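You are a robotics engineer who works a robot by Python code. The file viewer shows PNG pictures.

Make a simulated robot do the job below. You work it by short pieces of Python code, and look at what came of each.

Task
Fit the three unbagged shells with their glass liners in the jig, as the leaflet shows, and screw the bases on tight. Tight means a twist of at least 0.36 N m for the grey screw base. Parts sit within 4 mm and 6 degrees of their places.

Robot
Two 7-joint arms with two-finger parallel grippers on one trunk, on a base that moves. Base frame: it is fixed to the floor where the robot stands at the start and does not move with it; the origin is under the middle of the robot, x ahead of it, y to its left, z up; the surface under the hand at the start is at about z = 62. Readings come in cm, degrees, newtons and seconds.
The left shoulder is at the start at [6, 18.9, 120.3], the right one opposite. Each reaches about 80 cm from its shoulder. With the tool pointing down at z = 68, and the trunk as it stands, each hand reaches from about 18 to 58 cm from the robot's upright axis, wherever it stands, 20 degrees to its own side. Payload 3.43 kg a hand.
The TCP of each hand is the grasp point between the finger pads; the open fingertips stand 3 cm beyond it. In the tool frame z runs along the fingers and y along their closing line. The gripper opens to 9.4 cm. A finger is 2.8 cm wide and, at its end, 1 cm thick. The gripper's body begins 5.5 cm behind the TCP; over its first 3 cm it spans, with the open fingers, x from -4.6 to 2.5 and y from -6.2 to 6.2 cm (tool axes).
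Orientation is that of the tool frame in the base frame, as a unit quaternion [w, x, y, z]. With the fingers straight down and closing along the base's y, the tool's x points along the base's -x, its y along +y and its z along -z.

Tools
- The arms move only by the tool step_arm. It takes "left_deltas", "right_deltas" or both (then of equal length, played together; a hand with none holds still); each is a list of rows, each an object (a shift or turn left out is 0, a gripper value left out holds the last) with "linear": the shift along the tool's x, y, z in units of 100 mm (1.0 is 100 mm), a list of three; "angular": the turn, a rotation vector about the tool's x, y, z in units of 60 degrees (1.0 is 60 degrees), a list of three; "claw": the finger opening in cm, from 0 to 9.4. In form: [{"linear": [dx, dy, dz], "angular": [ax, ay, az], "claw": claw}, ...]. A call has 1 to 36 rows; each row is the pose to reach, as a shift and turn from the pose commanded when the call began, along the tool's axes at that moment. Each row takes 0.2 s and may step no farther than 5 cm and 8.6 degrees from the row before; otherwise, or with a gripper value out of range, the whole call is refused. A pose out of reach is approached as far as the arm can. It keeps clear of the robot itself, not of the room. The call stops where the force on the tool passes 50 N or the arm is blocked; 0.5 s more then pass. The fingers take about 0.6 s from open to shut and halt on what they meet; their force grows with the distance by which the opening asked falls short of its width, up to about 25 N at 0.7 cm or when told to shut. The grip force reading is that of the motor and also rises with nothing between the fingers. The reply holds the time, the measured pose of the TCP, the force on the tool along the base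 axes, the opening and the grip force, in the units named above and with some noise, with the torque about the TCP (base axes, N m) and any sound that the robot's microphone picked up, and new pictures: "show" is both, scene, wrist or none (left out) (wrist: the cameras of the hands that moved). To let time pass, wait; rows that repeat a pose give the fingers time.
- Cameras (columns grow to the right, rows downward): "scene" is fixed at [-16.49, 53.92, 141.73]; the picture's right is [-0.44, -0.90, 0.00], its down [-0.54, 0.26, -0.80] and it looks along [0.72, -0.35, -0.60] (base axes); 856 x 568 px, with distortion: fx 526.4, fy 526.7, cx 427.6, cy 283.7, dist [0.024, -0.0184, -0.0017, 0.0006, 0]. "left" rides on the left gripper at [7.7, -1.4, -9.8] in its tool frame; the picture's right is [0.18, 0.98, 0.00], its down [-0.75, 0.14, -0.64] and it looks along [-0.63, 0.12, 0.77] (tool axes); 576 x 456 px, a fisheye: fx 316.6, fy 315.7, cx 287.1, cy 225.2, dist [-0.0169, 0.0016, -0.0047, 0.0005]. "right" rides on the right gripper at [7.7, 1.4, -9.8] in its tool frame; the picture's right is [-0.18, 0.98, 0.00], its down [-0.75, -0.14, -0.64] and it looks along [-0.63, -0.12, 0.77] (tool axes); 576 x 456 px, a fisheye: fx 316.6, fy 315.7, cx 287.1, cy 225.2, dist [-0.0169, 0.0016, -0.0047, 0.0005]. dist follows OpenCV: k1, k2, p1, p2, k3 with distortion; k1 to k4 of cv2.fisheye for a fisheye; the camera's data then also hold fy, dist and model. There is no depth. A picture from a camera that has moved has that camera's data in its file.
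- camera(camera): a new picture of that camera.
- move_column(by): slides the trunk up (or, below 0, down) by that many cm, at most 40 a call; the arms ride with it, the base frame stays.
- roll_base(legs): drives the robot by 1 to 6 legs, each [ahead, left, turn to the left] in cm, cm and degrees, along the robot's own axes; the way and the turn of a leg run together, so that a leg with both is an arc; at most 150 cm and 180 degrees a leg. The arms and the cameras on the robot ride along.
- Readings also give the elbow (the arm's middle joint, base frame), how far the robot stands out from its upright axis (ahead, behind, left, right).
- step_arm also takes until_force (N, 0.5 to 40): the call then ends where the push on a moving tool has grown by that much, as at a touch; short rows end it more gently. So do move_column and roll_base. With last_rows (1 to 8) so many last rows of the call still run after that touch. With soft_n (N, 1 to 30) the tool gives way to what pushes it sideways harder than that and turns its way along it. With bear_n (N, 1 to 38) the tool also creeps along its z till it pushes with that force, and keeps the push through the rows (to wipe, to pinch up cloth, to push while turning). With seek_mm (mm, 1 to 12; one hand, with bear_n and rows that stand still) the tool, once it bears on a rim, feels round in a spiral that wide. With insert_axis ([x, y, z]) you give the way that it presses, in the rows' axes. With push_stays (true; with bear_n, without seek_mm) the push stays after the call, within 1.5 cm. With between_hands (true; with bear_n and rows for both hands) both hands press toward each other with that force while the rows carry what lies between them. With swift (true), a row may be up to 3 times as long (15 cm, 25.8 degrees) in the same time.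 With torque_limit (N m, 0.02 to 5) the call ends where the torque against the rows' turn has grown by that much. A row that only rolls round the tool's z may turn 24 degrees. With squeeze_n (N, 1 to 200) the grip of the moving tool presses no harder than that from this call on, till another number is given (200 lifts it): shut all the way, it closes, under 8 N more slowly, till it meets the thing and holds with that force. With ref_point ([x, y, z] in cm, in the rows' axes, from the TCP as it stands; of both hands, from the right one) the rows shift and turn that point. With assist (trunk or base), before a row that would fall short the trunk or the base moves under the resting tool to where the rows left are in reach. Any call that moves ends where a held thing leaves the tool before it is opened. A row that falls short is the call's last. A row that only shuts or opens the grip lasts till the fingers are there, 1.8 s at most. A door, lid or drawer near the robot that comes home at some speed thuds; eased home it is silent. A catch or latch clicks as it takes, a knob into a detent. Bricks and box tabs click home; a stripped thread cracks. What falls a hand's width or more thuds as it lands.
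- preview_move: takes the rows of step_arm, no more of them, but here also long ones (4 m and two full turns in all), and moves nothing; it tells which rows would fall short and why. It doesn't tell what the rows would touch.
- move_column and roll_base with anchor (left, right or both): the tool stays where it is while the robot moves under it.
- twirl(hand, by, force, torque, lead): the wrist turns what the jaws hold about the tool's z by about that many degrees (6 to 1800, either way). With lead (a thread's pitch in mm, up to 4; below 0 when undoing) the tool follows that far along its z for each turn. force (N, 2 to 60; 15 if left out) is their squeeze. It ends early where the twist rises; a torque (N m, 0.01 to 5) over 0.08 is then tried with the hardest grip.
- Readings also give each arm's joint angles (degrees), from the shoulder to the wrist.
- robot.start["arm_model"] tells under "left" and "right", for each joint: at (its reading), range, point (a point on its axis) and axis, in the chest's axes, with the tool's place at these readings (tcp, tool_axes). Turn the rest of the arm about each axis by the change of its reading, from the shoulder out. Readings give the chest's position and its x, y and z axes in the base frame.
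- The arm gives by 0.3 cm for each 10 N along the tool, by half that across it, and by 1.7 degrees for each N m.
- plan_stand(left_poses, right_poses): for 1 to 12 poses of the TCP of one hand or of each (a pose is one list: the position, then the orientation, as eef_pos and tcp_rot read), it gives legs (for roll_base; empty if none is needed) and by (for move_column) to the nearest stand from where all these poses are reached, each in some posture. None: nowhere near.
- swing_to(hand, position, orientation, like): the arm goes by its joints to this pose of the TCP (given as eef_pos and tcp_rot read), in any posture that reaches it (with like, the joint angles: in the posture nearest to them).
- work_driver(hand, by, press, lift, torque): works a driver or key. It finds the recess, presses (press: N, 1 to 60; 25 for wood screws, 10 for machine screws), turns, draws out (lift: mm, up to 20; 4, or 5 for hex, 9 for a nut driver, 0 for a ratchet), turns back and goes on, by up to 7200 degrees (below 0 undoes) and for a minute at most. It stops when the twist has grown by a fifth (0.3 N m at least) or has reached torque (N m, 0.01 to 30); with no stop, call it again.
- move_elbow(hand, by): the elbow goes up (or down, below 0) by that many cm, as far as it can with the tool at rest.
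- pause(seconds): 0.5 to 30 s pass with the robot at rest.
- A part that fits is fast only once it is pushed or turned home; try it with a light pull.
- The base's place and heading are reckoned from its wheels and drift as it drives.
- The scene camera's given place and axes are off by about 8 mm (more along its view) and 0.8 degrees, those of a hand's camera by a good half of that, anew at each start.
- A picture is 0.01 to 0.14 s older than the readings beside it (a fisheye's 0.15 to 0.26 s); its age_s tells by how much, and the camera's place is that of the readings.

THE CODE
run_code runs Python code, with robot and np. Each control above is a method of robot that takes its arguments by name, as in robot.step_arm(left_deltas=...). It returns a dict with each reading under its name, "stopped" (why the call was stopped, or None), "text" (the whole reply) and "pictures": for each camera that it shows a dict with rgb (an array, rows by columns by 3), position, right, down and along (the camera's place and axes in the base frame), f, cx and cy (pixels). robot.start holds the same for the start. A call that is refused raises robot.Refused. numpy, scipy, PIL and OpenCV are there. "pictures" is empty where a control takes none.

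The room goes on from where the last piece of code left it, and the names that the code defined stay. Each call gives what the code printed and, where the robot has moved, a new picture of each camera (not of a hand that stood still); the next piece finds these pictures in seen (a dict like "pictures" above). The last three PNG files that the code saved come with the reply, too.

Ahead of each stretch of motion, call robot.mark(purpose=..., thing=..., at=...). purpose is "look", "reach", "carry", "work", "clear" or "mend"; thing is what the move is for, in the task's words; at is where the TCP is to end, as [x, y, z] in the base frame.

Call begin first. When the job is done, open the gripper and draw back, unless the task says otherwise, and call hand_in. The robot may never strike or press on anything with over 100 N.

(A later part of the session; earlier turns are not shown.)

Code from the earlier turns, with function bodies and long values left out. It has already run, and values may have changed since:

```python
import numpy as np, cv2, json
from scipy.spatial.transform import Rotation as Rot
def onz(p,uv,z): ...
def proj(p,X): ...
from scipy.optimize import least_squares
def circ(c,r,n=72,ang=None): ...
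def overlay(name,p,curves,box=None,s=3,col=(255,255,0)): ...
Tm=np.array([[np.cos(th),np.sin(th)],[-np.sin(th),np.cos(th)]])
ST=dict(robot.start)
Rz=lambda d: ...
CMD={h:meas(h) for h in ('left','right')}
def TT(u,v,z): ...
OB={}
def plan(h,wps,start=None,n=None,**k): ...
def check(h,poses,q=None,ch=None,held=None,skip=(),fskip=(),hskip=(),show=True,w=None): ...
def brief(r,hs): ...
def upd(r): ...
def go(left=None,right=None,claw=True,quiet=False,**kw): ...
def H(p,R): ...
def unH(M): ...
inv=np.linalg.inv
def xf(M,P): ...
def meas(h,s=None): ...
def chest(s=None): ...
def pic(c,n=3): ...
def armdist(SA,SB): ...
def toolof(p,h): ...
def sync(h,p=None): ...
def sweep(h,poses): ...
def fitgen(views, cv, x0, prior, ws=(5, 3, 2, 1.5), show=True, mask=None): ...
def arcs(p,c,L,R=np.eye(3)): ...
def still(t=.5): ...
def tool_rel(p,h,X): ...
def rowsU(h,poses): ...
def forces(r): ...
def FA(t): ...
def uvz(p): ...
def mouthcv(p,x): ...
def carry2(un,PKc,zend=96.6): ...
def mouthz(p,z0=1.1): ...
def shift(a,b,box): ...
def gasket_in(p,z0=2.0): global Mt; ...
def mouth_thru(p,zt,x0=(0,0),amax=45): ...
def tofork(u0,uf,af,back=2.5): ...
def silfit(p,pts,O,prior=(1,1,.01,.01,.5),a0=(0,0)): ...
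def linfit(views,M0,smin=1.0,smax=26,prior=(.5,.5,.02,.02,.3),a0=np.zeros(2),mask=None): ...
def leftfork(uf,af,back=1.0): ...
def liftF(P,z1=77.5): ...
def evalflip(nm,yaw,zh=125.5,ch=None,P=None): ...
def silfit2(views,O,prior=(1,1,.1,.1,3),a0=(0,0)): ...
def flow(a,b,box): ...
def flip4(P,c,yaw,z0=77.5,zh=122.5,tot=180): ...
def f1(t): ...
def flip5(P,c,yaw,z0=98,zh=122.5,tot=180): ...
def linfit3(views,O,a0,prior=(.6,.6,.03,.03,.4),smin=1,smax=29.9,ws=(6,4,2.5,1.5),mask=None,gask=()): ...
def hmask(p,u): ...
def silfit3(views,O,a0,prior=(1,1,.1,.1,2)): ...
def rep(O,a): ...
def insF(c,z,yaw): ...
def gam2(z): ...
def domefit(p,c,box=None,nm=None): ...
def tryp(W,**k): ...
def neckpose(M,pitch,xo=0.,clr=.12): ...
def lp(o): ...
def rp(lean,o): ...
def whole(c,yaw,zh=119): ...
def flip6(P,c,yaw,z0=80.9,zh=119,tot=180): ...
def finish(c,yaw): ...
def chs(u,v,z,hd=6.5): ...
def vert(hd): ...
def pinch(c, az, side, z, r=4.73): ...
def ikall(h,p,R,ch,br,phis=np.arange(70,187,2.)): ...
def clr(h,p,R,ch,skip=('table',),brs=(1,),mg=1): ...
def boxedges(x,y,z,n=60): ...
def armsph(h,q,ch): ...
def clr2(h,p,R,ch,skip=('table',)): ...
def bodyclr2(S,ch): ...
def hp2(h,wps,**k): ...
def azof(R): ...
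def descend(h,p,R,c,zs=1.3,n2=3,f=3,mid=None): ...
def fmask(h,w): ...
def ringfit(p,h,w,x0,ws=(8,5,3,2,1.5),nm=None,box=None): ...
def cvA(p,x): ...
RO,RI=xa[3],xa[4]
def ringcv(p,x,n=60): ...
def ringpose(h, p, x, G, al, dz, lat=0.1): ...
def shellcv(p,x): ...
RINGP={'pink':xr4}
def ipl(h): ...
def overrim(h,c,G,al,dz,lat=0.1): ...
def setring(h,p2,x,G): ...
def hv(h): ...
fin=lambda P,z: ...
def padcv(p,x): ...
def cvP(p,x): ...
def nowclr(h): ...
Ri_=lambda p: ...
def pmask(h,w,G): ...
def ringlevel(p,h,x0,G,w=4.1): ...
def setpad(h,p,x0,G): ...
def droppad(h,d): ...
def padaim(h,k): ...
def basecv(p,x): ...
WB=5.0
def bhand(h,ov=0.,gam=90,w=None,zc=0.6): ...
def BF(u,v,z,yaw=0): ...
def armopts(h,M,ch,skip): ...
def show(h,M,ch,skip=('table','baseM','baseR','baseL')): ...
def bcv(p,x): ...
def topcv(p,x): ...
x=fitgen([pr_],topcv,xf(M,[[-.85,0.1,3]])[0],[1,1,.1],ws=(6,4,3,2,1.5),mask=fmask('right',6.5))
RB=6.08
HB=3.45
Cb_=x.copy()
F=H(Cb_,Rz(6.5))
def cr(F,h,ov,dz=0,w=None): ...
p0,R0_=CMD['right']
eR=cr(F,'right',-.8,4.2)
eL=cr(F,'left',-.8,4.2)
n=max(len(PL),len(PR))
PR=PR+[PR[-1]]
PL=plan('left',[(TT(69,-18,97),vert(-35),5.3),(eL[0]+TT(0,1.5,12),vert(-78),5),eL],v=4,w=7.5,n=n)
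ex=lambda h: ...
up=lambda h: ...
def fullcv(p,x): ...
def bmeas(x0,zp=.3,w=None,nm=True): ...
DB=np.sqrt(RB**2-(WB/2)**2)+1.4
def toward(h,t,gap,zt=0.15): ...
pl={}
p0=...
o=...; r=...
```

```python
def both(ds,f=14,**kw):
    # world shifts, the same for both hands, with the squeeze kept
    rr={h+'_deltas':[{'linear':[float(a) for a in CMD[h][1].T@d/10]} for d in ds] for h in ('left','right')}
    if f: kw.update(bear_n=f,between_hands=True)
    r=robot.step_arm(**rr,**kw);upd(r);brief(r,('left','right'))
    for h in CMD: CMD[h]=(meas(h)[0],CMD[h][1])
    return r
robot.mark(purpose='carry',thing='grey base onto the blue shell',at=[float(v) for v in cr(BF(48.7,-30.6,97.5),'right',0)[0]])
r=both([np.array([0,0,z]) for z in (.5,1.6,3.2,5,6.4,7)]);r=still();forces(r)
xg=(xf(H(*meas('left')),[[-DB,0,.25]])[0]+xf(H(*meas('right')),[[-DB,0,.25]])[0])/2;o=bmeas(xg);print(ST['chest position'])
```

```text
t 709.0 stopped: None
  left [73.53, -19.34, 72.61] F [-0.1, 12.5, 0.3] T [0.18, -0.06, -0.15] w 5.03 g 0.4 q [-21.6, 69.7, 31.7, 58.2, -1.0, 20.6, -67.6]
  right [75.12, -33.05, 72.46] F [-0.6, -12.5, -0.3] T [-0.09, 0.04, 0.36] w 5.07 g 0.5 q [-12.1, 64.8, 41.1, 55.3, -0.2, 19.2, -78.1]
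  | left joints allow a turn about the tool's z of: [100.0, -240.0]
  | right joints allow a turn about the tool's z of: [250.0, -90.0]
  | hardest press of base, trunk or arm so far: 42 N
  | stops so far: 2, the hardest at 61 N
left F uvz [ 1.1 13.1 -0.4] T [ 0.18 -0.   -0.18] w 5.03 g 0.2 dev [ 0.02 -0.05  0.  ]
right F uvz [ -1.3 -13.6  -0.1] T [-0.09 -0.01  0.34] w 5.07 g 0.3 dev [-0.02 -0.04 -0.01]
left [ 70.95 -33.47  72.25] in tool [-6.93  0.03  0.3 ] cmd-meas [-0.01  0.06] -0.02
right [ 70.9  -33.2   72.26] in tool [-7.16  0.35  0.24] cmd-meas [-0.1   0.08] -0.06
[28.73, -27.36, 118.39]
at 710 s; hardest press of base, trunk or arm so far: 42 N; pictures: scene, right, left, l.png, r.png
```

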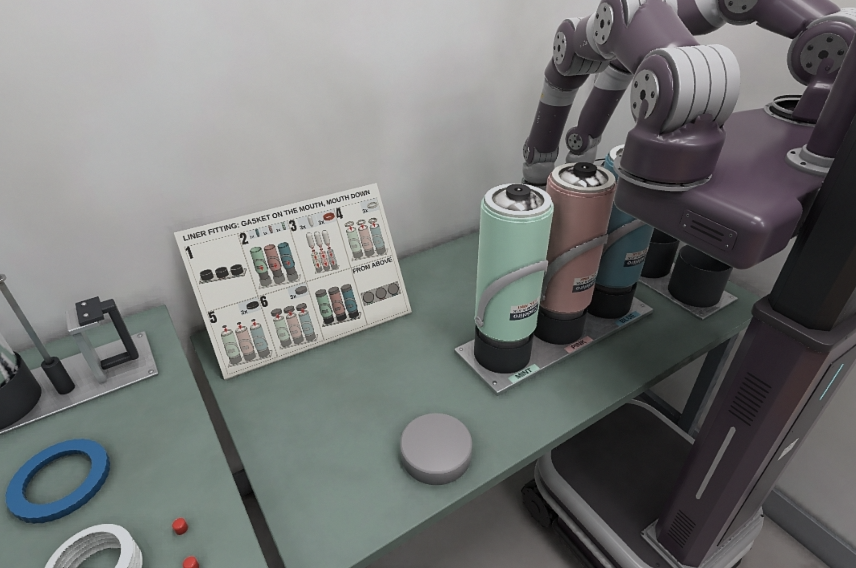

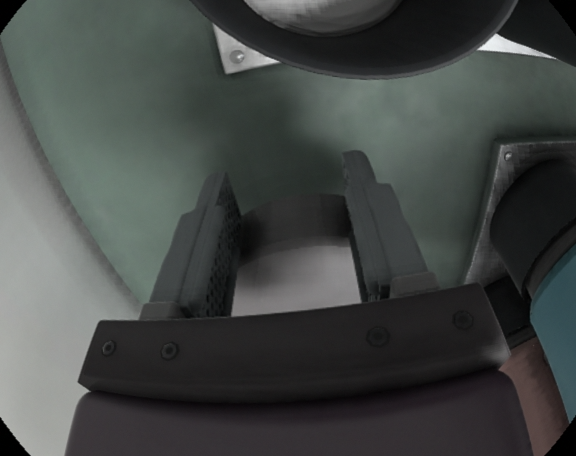

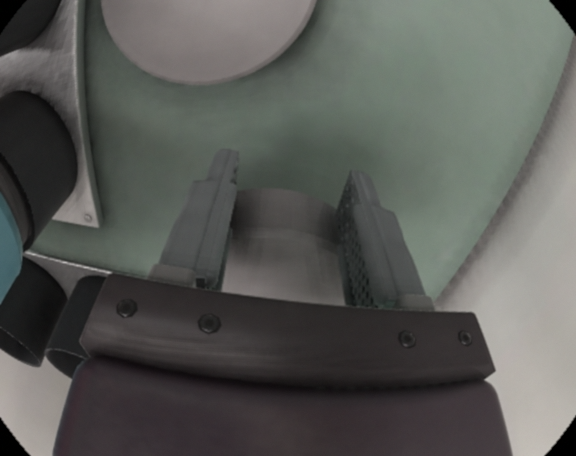

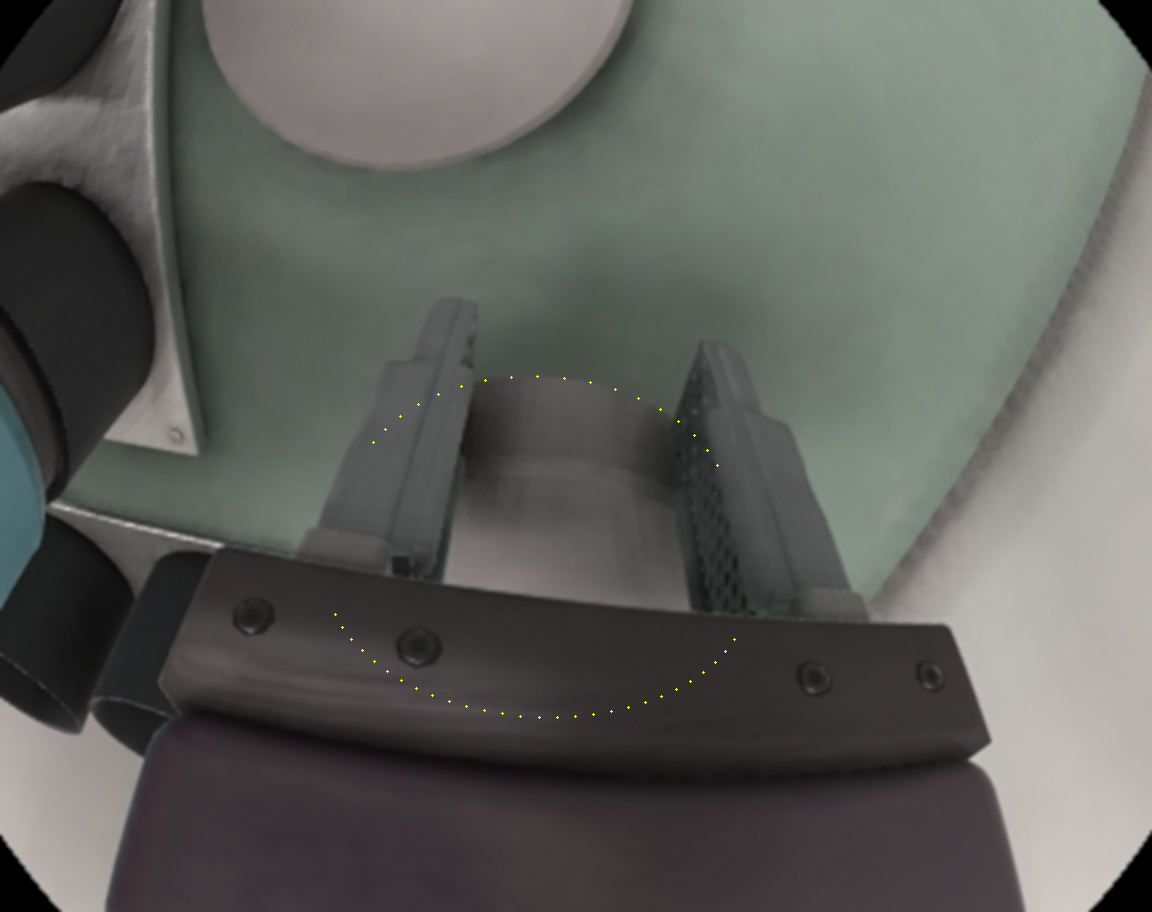

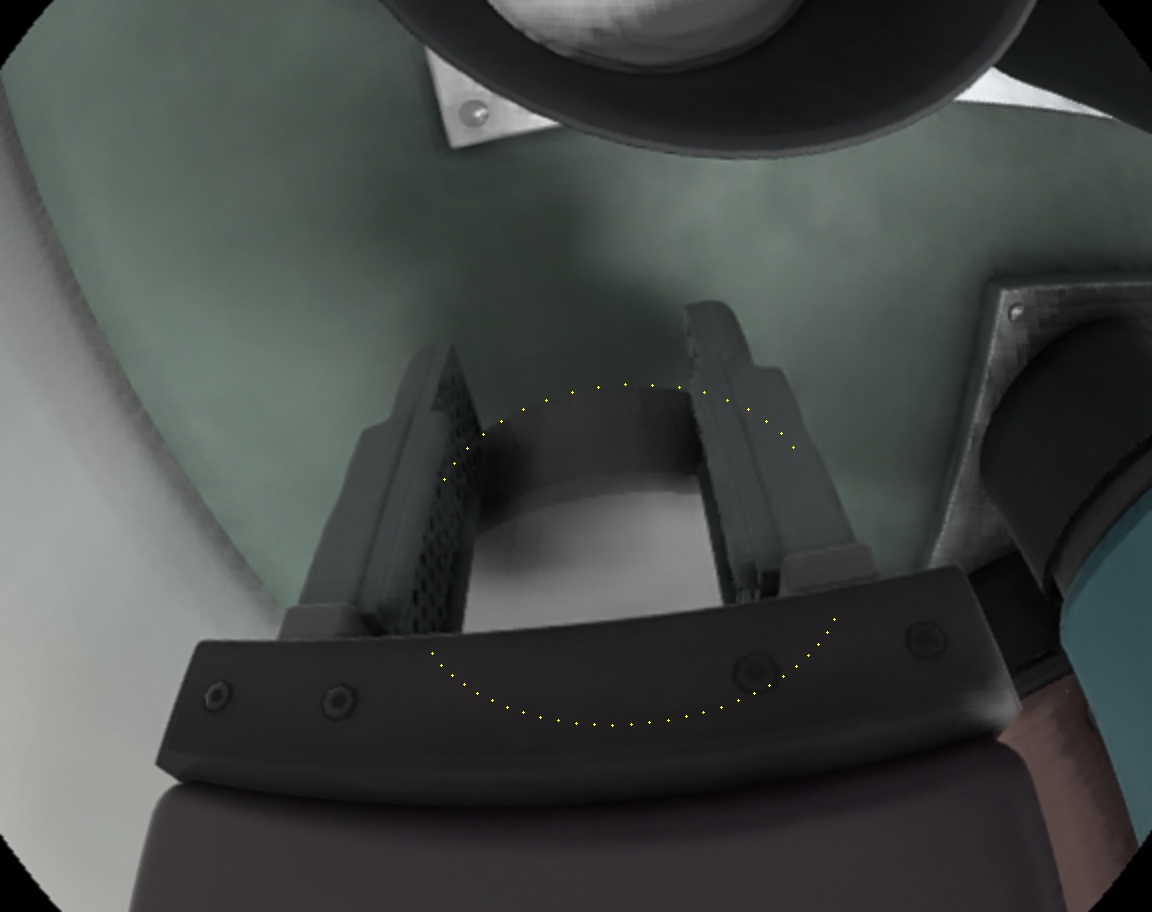

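```python
r=robot.move_column(by=8);upd(r);r=still();forces(r);print(r['chest position'])
for h in CMD: CMD[h]=(meas(h)[0],CMD[h][1])
def bnow(): return (xf(H(*meas('left')),[[-DB,0,3.65]])[0]+xf(H(*meas('right')),[[-DB,0,3.65]])[0])/2
def bpath(W,v=3.2,n=None):
    c=bnow();P=plan('left',[(w,np.eye(3),0) for w in W],start=(c,np.eye(3),0),v=v,n=n);return [a[0]-c for a in P]
def bcheck(ds,skip=()):
    pl={h:[(CMD[h][0]+d,CMD[h][1],WB) for d in ds] for h in CMD}
    for h,s in (('left',1),('right',1)): check(h,pl[h],held=np.vstack([circ((-DB,0,z),RB,24) for z in (.2,3.65)]),skip=('table',)+skip)
    t=robot.preview_move(left_deltas=rowsU('left',pl['left']),right_deltas=rowsU('right',pl['right']))['text'];print(t,len(ds));return 'every row' in t
OB.pop('baseR',None);print(uvz(bnow()))
ds=bpath([TT(69,-33,90),TT(64,-32,102.5),TT(56,-31.2,105),TT(49,-30.7,104.5)]);bcheck(ds+[ds[-1]-[0,0,7.5]],('blueD','blueJ'));bcheck(ds)
```

```text
left F uvz [ 1.9 13.6 -0.3] T [ 0.15  0.03 -0.12] w 5.03 g 0.1 dev [-0.01 -0.04  8.07]
right F uvz [ -1.4 -13.6   0.2] T [-0.08 -0.02  0.32] w 5.09 g 1.0 dev [-0.06 -0.12  7.9 ]
[28.81, -27.14, 126.02]
[ 70.96 -33.45  76.83]
left n 17 ikerr 0.02 qend [-36.   4.  52. 120.  -0.   4. -54.] qmin [-36.  -8.  32.  61.  -0.   4. -68.] qmax [-22.  67.  52. 127.  -0.  30. -54.] 
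    [(('fing', 'pinkJ'), (1.1, 16)), (('fing', 'pinkD'), (2.0, 16)), (('held', 'pinkJ'), (3.0, 16)), (('held', 'pinkD'), (4.0, 16)), (('body', 'pinkD'), (6.8, 16))]
right n 17 ikerr 0.01 qend [-32.  -3.  61. 116.  -0.   6. -58.] qmin [-32. -15.  41.  58.  -0.   6. -78.] qmax [-12.  62.  61. 124.  -0.  30. -58.] 
    [(('held', 'pinkJ'), (3.0, 16)), (('held', 'pinkD'), (4.1, 16)), (('arm', 'wallR'), (7.0, 15)), (('fing', 'rack3'), (8.3, 0)), (('held', 'rack3'), (9.3, 0))]
every row is in reach 17
left n 16 ikerr 0.02 qend [-36.  -8.  41. 127.  -0.  20. -54.] qmin [-36.  -8.  32.  61.  -0.  20. -68.] qmax [-22.  67.  41. 127.  -0.  30. -54.] 
    [(('held', 'blueD'), (4.4, 13)), (('held', 'blueJ'), (5.4, 8)), (('fing', 'blueD'), (5.8, 14)), (('fing', 'pinkD'), (6.7, 15)), (('held', 'pinkD'), (7.0, 15))]
right n 16 ikerr 0.01 qend [-32. -15.  50. 124.  -0.  21. -58.] qmin [-32. -15.  41.  58.  -0.  18. -78.] qmax [-12.  62.  50. 124.  -0.  30. -58.] 
    [(('held', 'blueD'), (4.1, 13)), (('held', 'blueJ'), (5.3, 9)), (('fing', 'blueD'), (5.8, 15)), (('held', 'pinkD'), (6.7, 15)), (('fing', 'blueJ'), (6.8, 15))]
every row is in reach 16
at 711 s; hardest press of base, trunk or arm so far: 42 N; pictures: scene, right, left
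```

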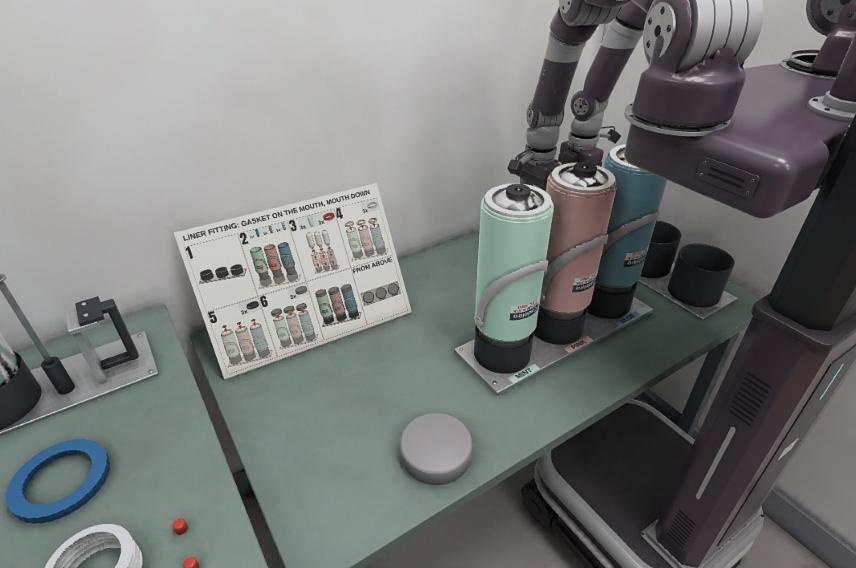

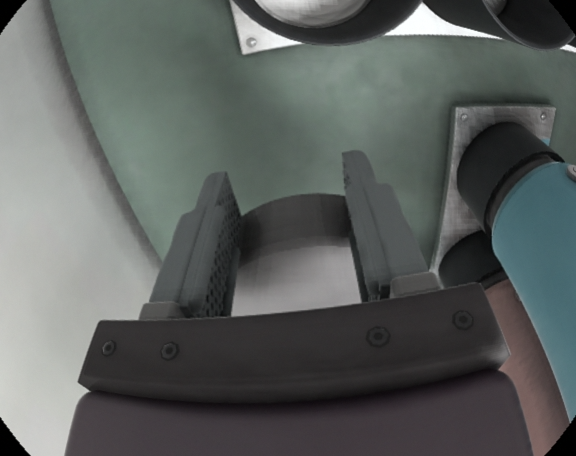

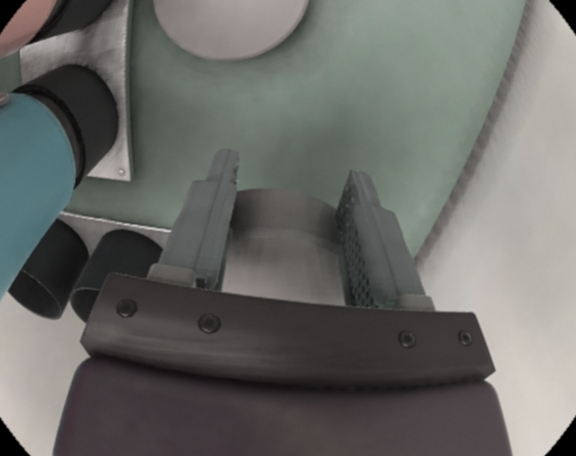

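```python
def both(ds,f=14,extra=None,**kw):
    n=len(ds);ex=lambda h,k:(extra[h]*min(1,(k+1)/min(n,5)) if extra and h in extra else 0)
    rr={h+'_deltas':[{'linear':[float(a) for a in CMD[h][1].T@(d+ex(h,k))/10]} for k,d in enumerate(ds)] for h in ('left','right')}
    if f: kw.update(bear_n=f,between_hands=True)
    r=robot.step_arm(**rr,**kw);upd(r);brief(r,('left','right'))
    for h in CMD: CMD[h]=(meas(h)[0],CMD[h][1])
    return r
r=both(ds,16,{'right':TT(-.3,0,0)});r=still();forces(r);nowclr('left');nowclr('right');print(ST['chest position'],uvz(bnow()))
pl_=pic('left');pr_=pic('right');ps=pic('scene')
for h,p_ in (('left',pl_),('right',pr_)): overlay(h[0]+'.png',p_,[circ(RINGP['blue'][:3],RO),circ(RINGP['blue'][:3],RI),circ(RINGP['blue'][:3]-[0,0,1.6],6.07),circ(bnow(),RB)],(140,60,440,330),4)
```

```text
t 715.1 stopped: None
  left [51.25, -18.88, 108.39] F [-1.0, 16.0, 0.7] T [0.19, 0.06, -0.26] w 5.04 g 0.1 q [-36.5, -7.9, 40.6, 127.4, -1.2, 20.4, -52.9]
  right [52.74, -32.48, 108.04] F [1.0, -15.7, -0.2] T [-0.12, -0.07, 0.35] w 5.1 g 0.8 q [-33.0, -13.9, 47.7, 124.9, -0.7, 21.8, -56.8]
  | left joints allow a turn about the tool's z of: [120.0, -220.0]
  | right joints allow a turn about the tool's z of: [230.0, -110.0]
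  | hardest press of base, trunk or arm so far: 42 N
  | stops so far: 2, the hardest at 61 N
left F uvz [ 0.8 16.2 -0.4] T [ 0.21 -0.08 -0.26] w 5.04 g 0.5 dev [0.   0.   0.01]
right F uvz [ -1.2 -16.3  -0.1] T [-0.1   0.05  0.37] w 5.07 g 1.2 dev [-0.01  0.    0.  ]
left [('blueD', 16.9), ('pinkD', 17.4), ('blueJ', 19.0)]
right [('wallR', 7.3), ('blueD', 16.7), ('blueJ', 18.7)]
[28.57, -27.06, 125.81] [ 48.78 -30.7  104.5 ]
at 716 s; hardest press of base, trunk or arm so far: 42 N; pictures: scene, right, left, l.png, r.png
```

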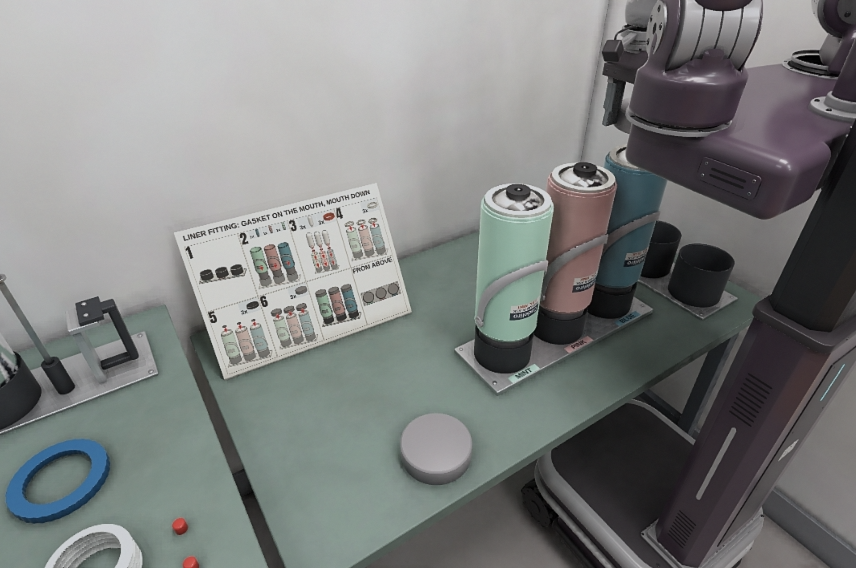

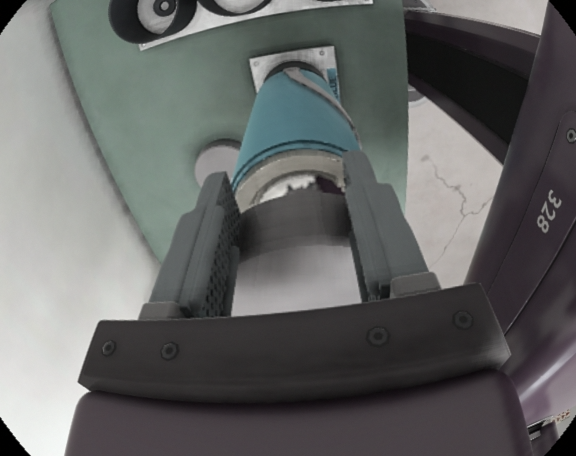

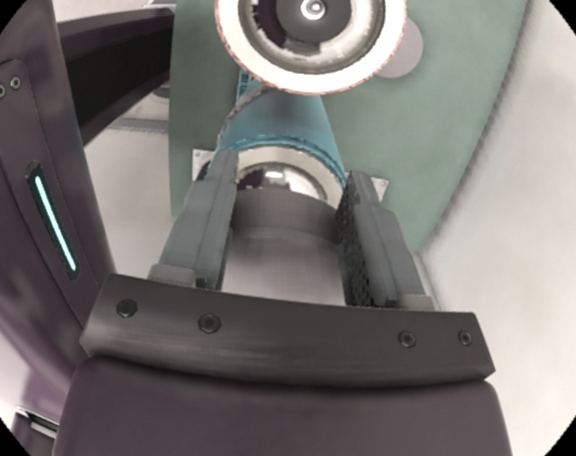

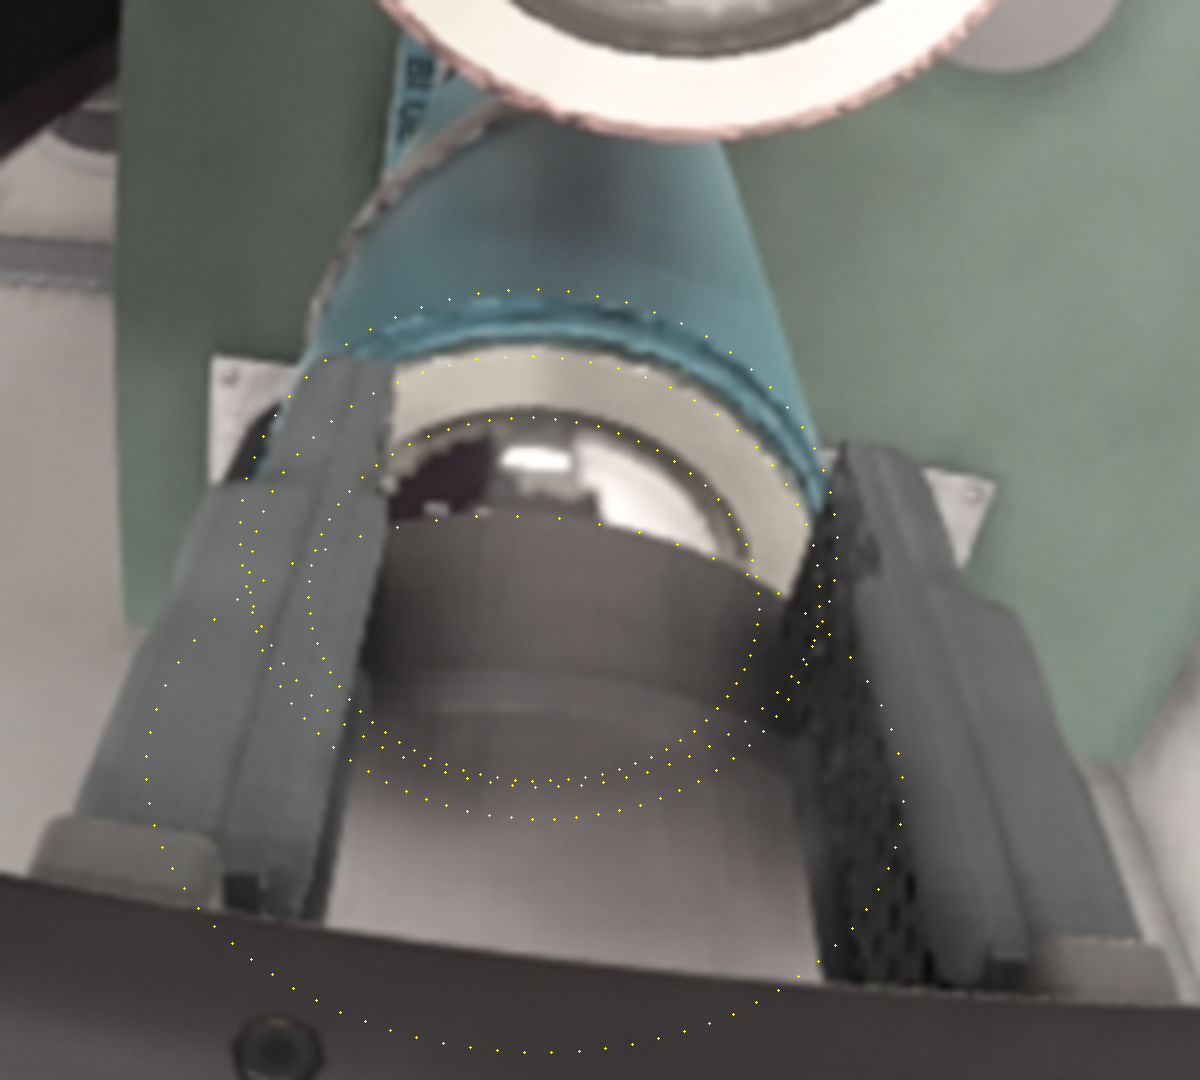

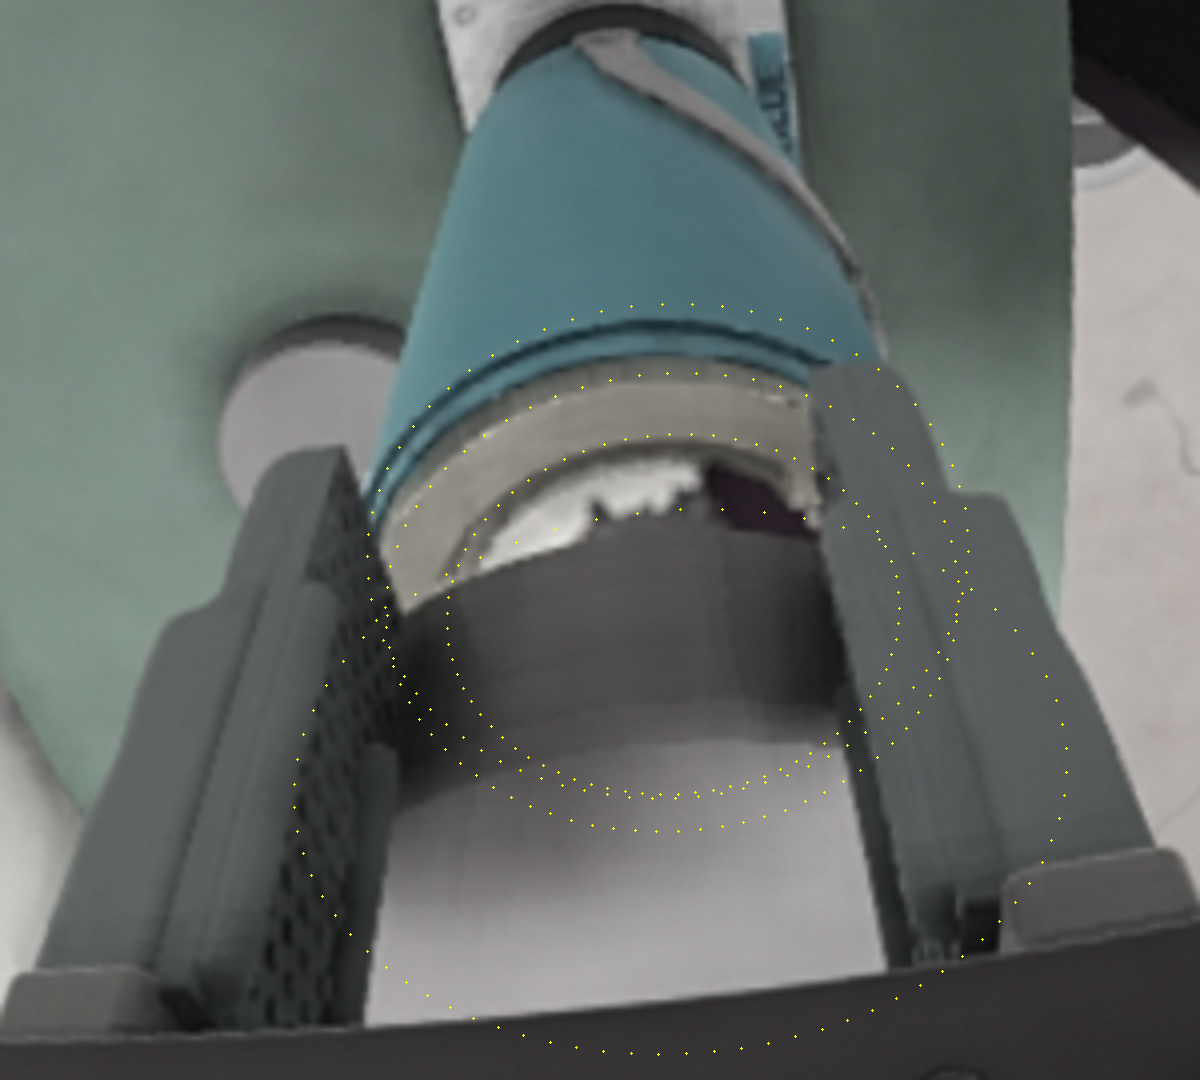

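```python
def align(k,tilt=(0,0),views=None,show=True):
    views=views or {h:pic(h) for h in ('left','right')};out={}
    for h,p in views.items():
        M=toolof(p,h);fm=fmask(h,WB-.3)
        def bc(p,x): return arcs(p,x[:3],[(RB,0,'n',40),(RB-.03,HB-.3,'n',30)][:1])
        b0=xf(M,[[-DB,0,3.7]])[0];b=fitgen([p],bc,b0,[.3,.3,.03],ws=(4,3,2,1.5),mask=fm,show=False)
        def mk(p,uv):
            hull=cv2.convexHull(proj(p,np.vstack([circ(b,RB+.15),circ(b+[0,0,HB],RB)])).astype(np.float32));return fm(p,uv)&np.array([cv2.pointPolygonTest(hull,(float(a[0]),float(a[1])),False)<0 for a in uv])
        Rt=Rot.from_rotvec(np.radians([tilt[0],tilt[1],0])).as_matrix()
        def rc(p,x): return arcs(p,x[:3],[(RO,0,'n',80),(RI,0,'n',80)],Rt)
        x=fitgen([p],rc,RINGP[k][:3],[1,1,.03],ws=(6,4,3,2,1.5),mask=mk,show=False)
        out[h]=(x,b);print(h,'ring',uvz(x),'base',uvz(b),'in tool',xf(inv(M),[b])[0].round(2),'ring-base',uvz(x-b))
        if show: overlay(h[0]+'.png',p,[rc(p,x)[0],bc(p,b)[0]],(190,110,390,260),6)
    return out
A=align('blue',(-1.6,-.7),{'left':pl_,'right':pr_})
xp_,_=ringfit(pl_,'left',5,RINGP['pink'],ws=(8,5,3,2,1.5));print(uvz(RINGP['pink'][:3]),uvz(RINGP['blue'][:3]))
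```

```text
left ring [ 48.68 -30.32  98.93] base [ 48.61 -30.65 104.5 ] in tool [-6.95 -0.1   3.7 ] ring-base [ 0.06  0.33 -5.57]
right ring [ 48.99 -30.43  98.93] base [ 48.88 -30.42 104.51] in tool [-7.16  0.12  3.7 ] ring-base [ 0.1  -0.01 -5.58]
ring top [ 48.54 -15.33  98.64] tilt [-0.1 -3.8] in tool [ 8.29 -0.28  9.79] normal in tool (deg) [ 1.4 -4.1]
[ 48.46 -15.44  98.8 ] [ 48.7  -30.44  98.93]
at 716 s; hardest press of base, trunk or arm so far: 42 N; pictures: l.png, r.png
```

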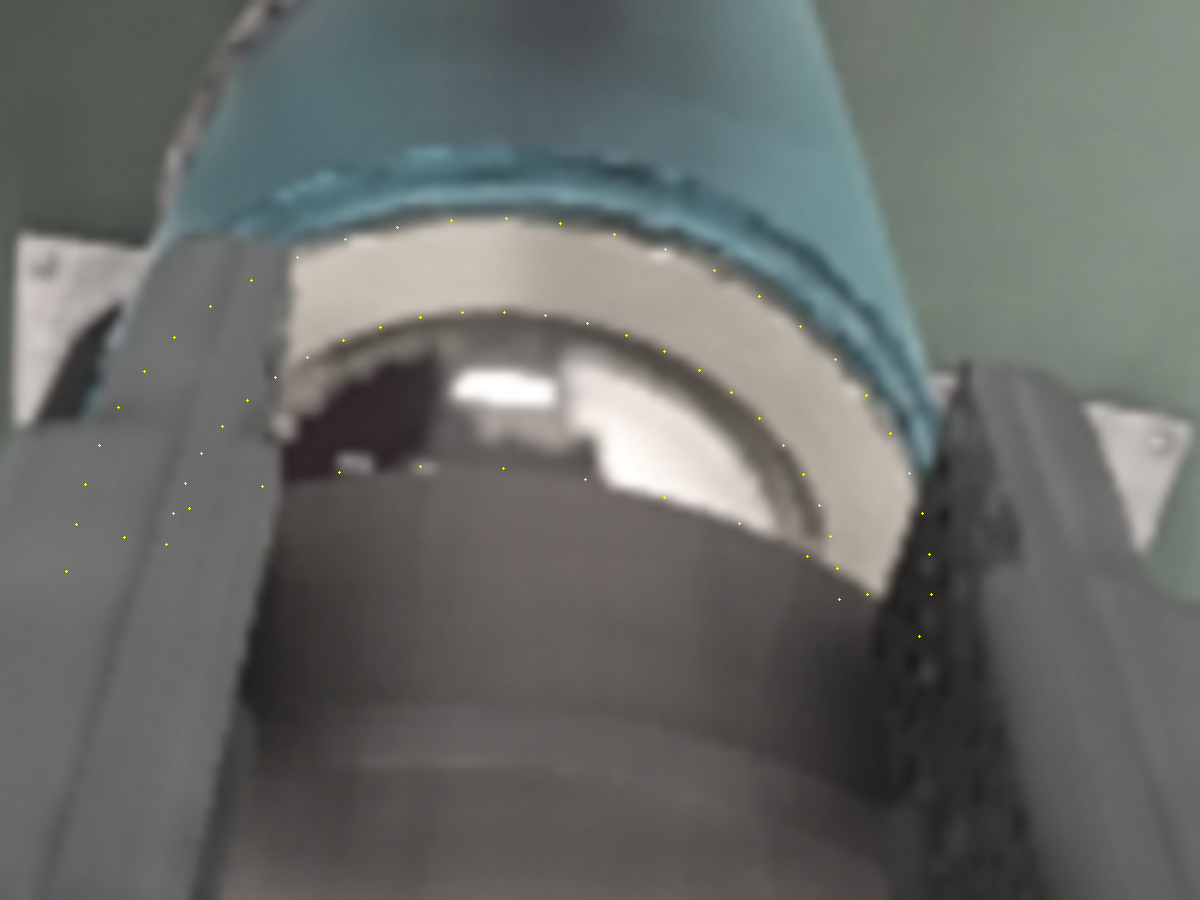

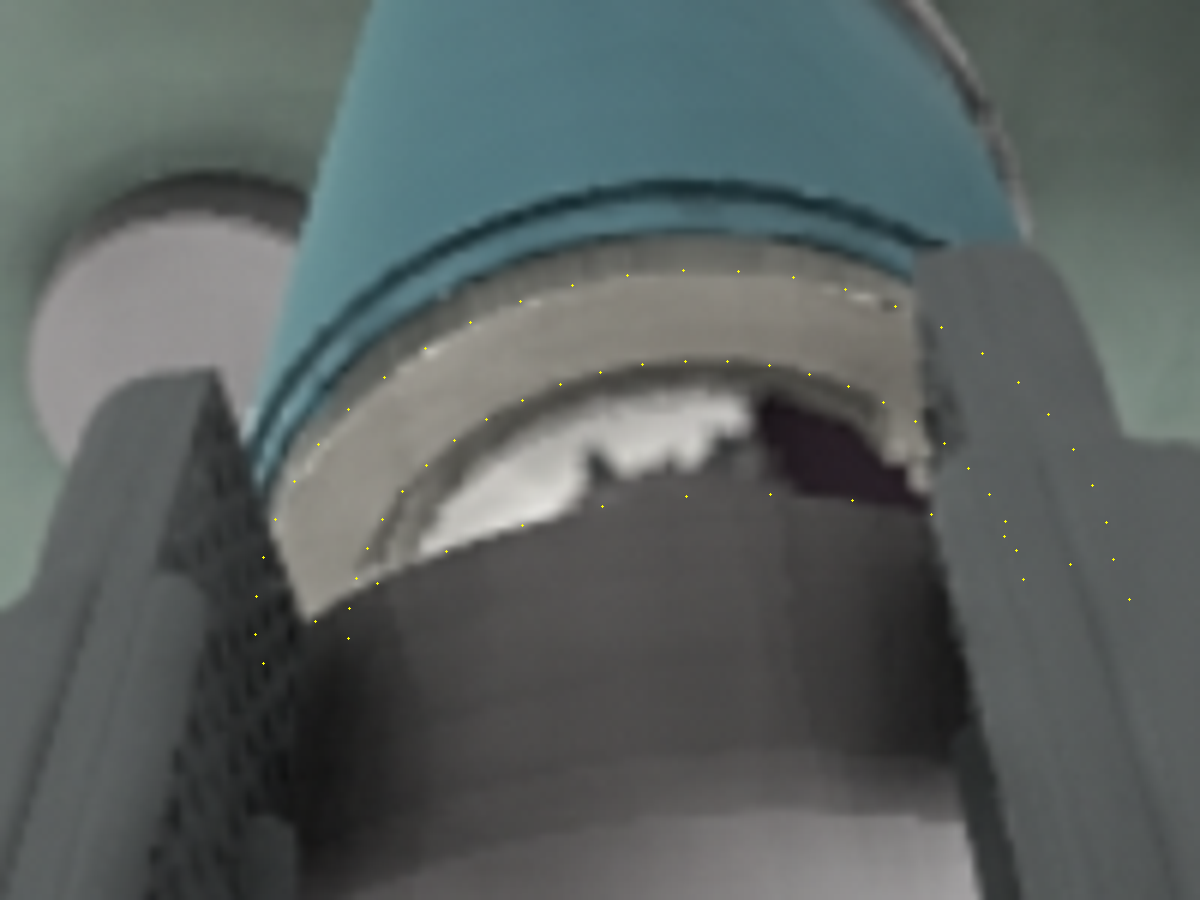

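```python
d=TT(.08,.06,-5.0);r=both([d*s for s in (.1,.32,.6,.83,.96,1)],14);r=still();forces(r);print(uvz(bnow()))
A=align('blue',(-1.6,-.7))
```

```text
t 717.2 stopped: None
  left [51.32, -18.73, 103.29] F [-1.1, 14.2, -0.6] T [0.17, 0.03, -0.27] w 5.04 g 0.7 q [-36.3, -0.1, 47.5, 123.2, -1.5, 10.1, -52.8]
  right [52.6, -32.39, 103.06] F [1.4, -16.1, -0.3] T [-0.14, -0.03, 0.3] w 5.07 g 0.5 q [-33.1, -6.3, 55.0, 120.3, -0.9, 11.5, -56.5]
  | left joints allow a turn about the tool's z of: [120.0, -30.0]
  | right joints allow a turn about the tool's z of: [30.0, -110.0]
  | hardest press of base, trunk or arm so far: 42 N
  | stops so far: 2, the hardest at 61 N
left F uvz [ 0.5 15.3 -0.4] T [ 0.16 -0.03 -0.26] w 5.04 g 0.0 dev [0.   0.   0.01]
right F uvz [ -0.5 -15.2  -0.2] T [-0.12  0.02  0.31] w 5.06 g 0.9 dev [0.   0.   0.01]
[ 48.77 -30.57  99.48]
left ring [ 49.   -30.08  98.93] base [ 48.79 -30.73  99.51] in tool [-6.96 -0.04  3.7 ] ring-base [ 0.21  0.65 -0.58]
right ring [ 48.7  -30.44  98.93] base [ 48.97 -30.83  99.6 ] in tool [-6.8   0.13  3.7 ] ring-base [-0.27  0.38 -0.67]
at 718 s; hardest press of base, trunk or arm so far: 42 N; pictures: scene, right, left, l.png, r.png
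```

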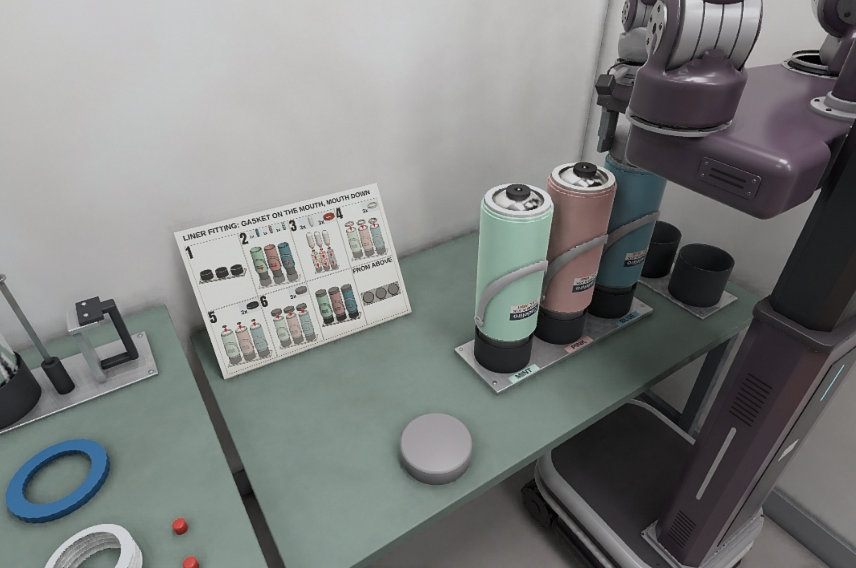

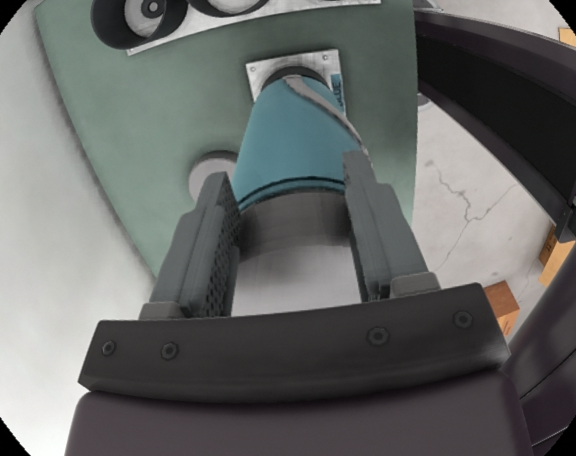

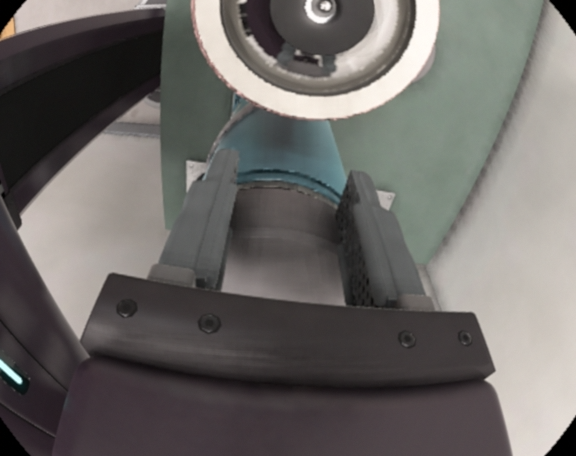

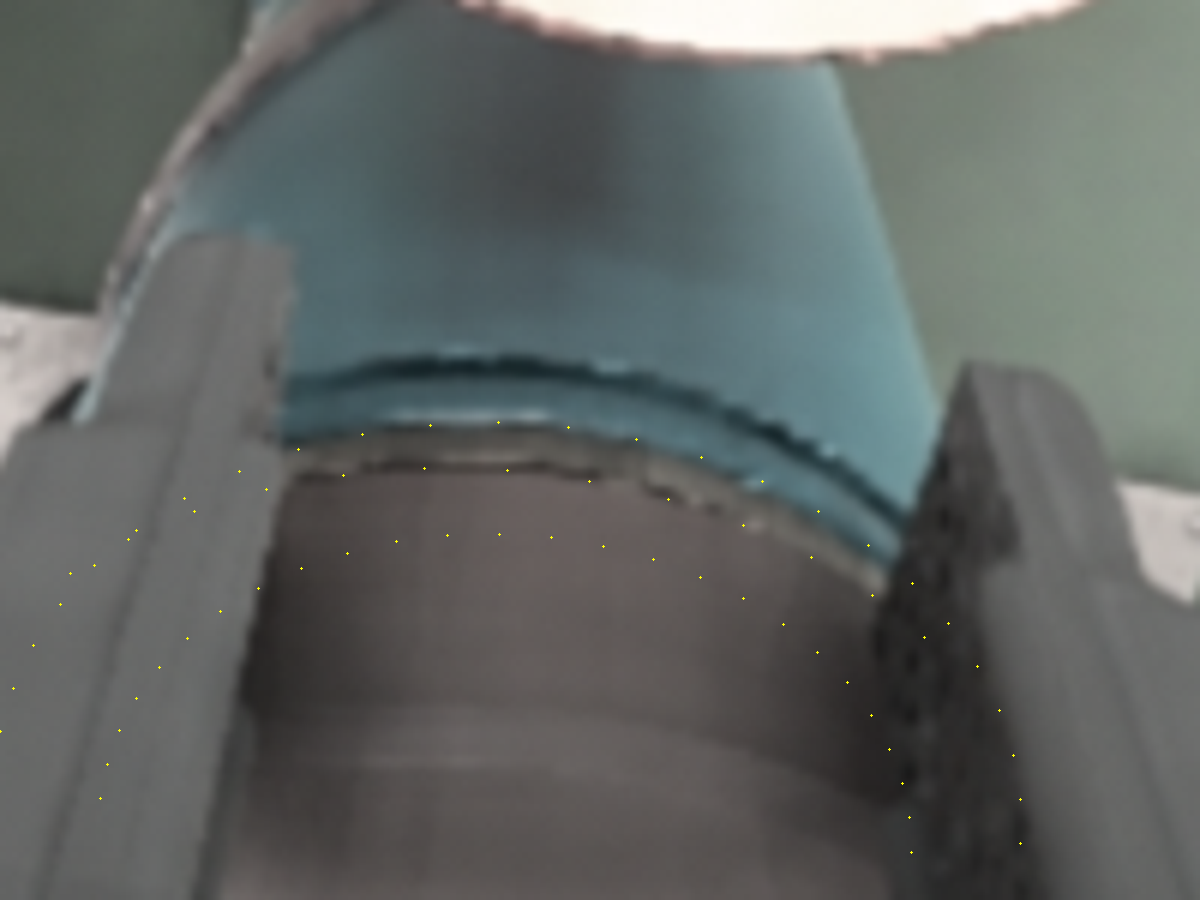

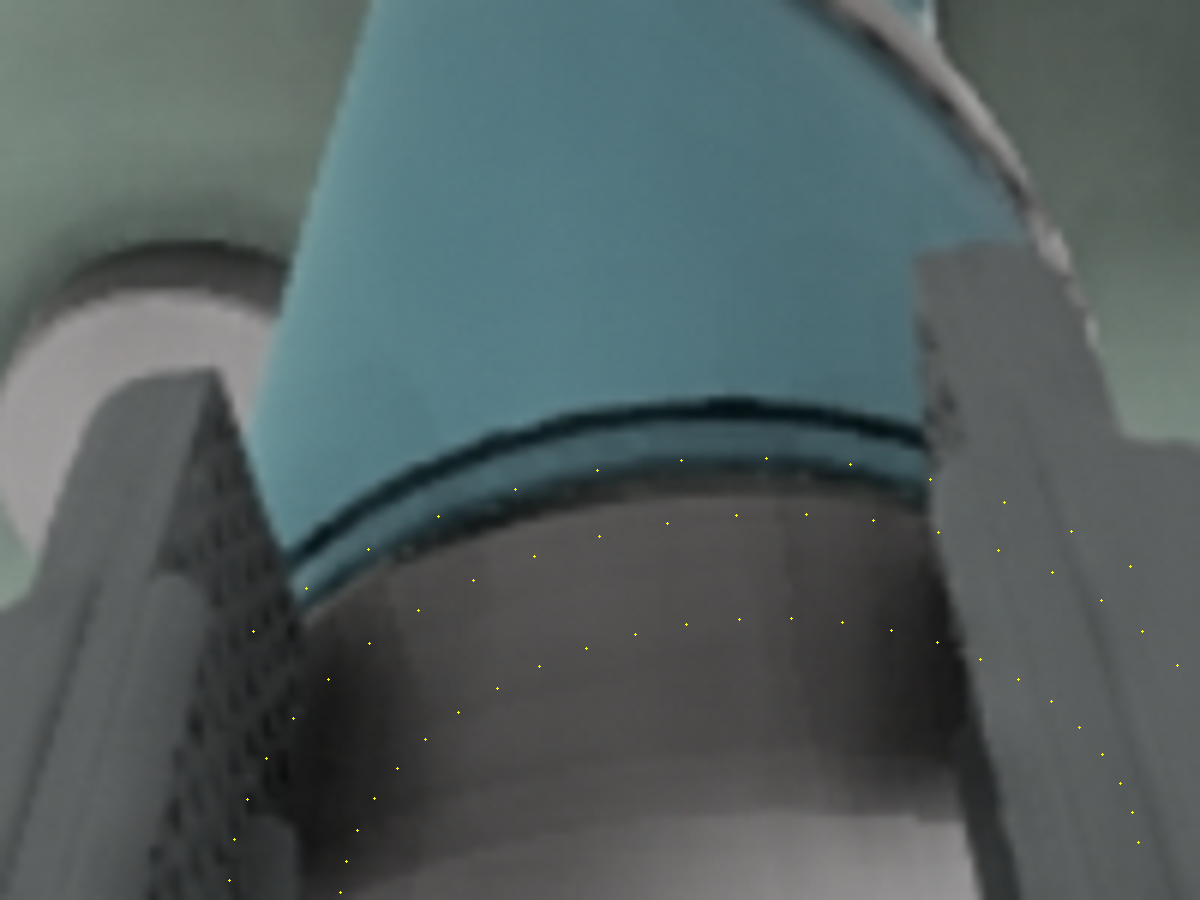

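```python
from scipy.ndimage import gaussian_filter,map_coordinates
def scanfit(p,c,R_,h,mode,w=6,amax=34,mask=None):
    # fit a level circle's near arc: mode 'dark' = dark line, 'hue' = step from the shell's colour or white to grey
    c=np.array(c,float);G=np.stack([gaussian_filter(p['rgb'][...,k].astype(float),.6) for k in range(3)])
    for it in range(3):
        X,T=arcs(p,c,[(R_,0,'n',amax)]*1);a=np.linspace(0,len(X)-1,40);X=np.c_[tuple(np.interp(a,np.arange(len(X)),X[:,k]) for k in range(3))];X=c+(X-c)/np.linalg.norm(X-c,axis=1,keepdims=True)*R_
        u=proj(p,X);n=proj(p,c+(X-c)*1.01)-u;n/=np.linalg.norm(n,axis=1,keepdims=True);s=np.arange(-w,w+.01,.1);q=u[:,None]+n[:,None]*s[None,:,None]
        V=np.stack([map_coordinates(G[k],[q[...,1],q[...,0]],order=3,prefilter=False) for k in range(3)],-1);L=V.mean(-1)
        if mode=='dark': sc=np.roll(L,18,1)+np.roll(L,-18,1)-2*L;sc[:,:18]=sc[:,-18:]=-1e3
        else: sc=np.linalg.norm(np.gradient(V,axis=1),axis=-1)
        pts=q[np.arange(len(u)),sc.argmax(1)];ok=mask(p,pts);Y=onz(p,pts[ok],c[2])
        f=least_squares(lambda x:np.r_[(np.linalg.norm(Y[:,:2]-x,axis=1)-R_)/.04,(x-c[:2])/1.],c[:2],loss='cauchy');c[:2]=f.x;w=max(3.5,w*.7)
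    return c,pts[ok]
def gap(k,zsh=97.25,z_b=None,w=7):
    o={}
    for h in ('left','right'):
        p=pic(h,6);M=toolof(p,h);fm=fmask(h,WB-.1);s,ps_=scanfit(p,np.r_[RINGP[k][:2],zsh],5.95,h,'dark',w,mask=fm);b=xf(M,[BT[h]])[0]
        print(h,'shell',uvz(s),'base',uvz(b),'shell-base',uvz(s-b));o[h]=s-b;overlay(h[0]+'.png',p,[circ(s,5.95,120),circ(b,RB,120)],(190,110,390,260),6)
    return (o['left']+o['right'])/2
BT={'left':np.array([-6.95,-.07,3.7]),'right':np.array([-7.13,.2,3.7])}
g_=gap('blue');print(uvz(g_))
```

```text
left shell [ 48.94 -30.83  97.25] base [ 48.77 -30.72  99.51] shell-base [ 0.17 -0.1  -2.26]
right shell [ 49.17 -30.05  97.25] base [ 48.9  -30.49  99.6 ] shell-base [ 0.27  0.44 -2.35]
[ 0.22  0.17 -2.3 ]
at 718 s; hardest press of base, trunk or arm so far: 42 N; pictures: l.png, r.png
```

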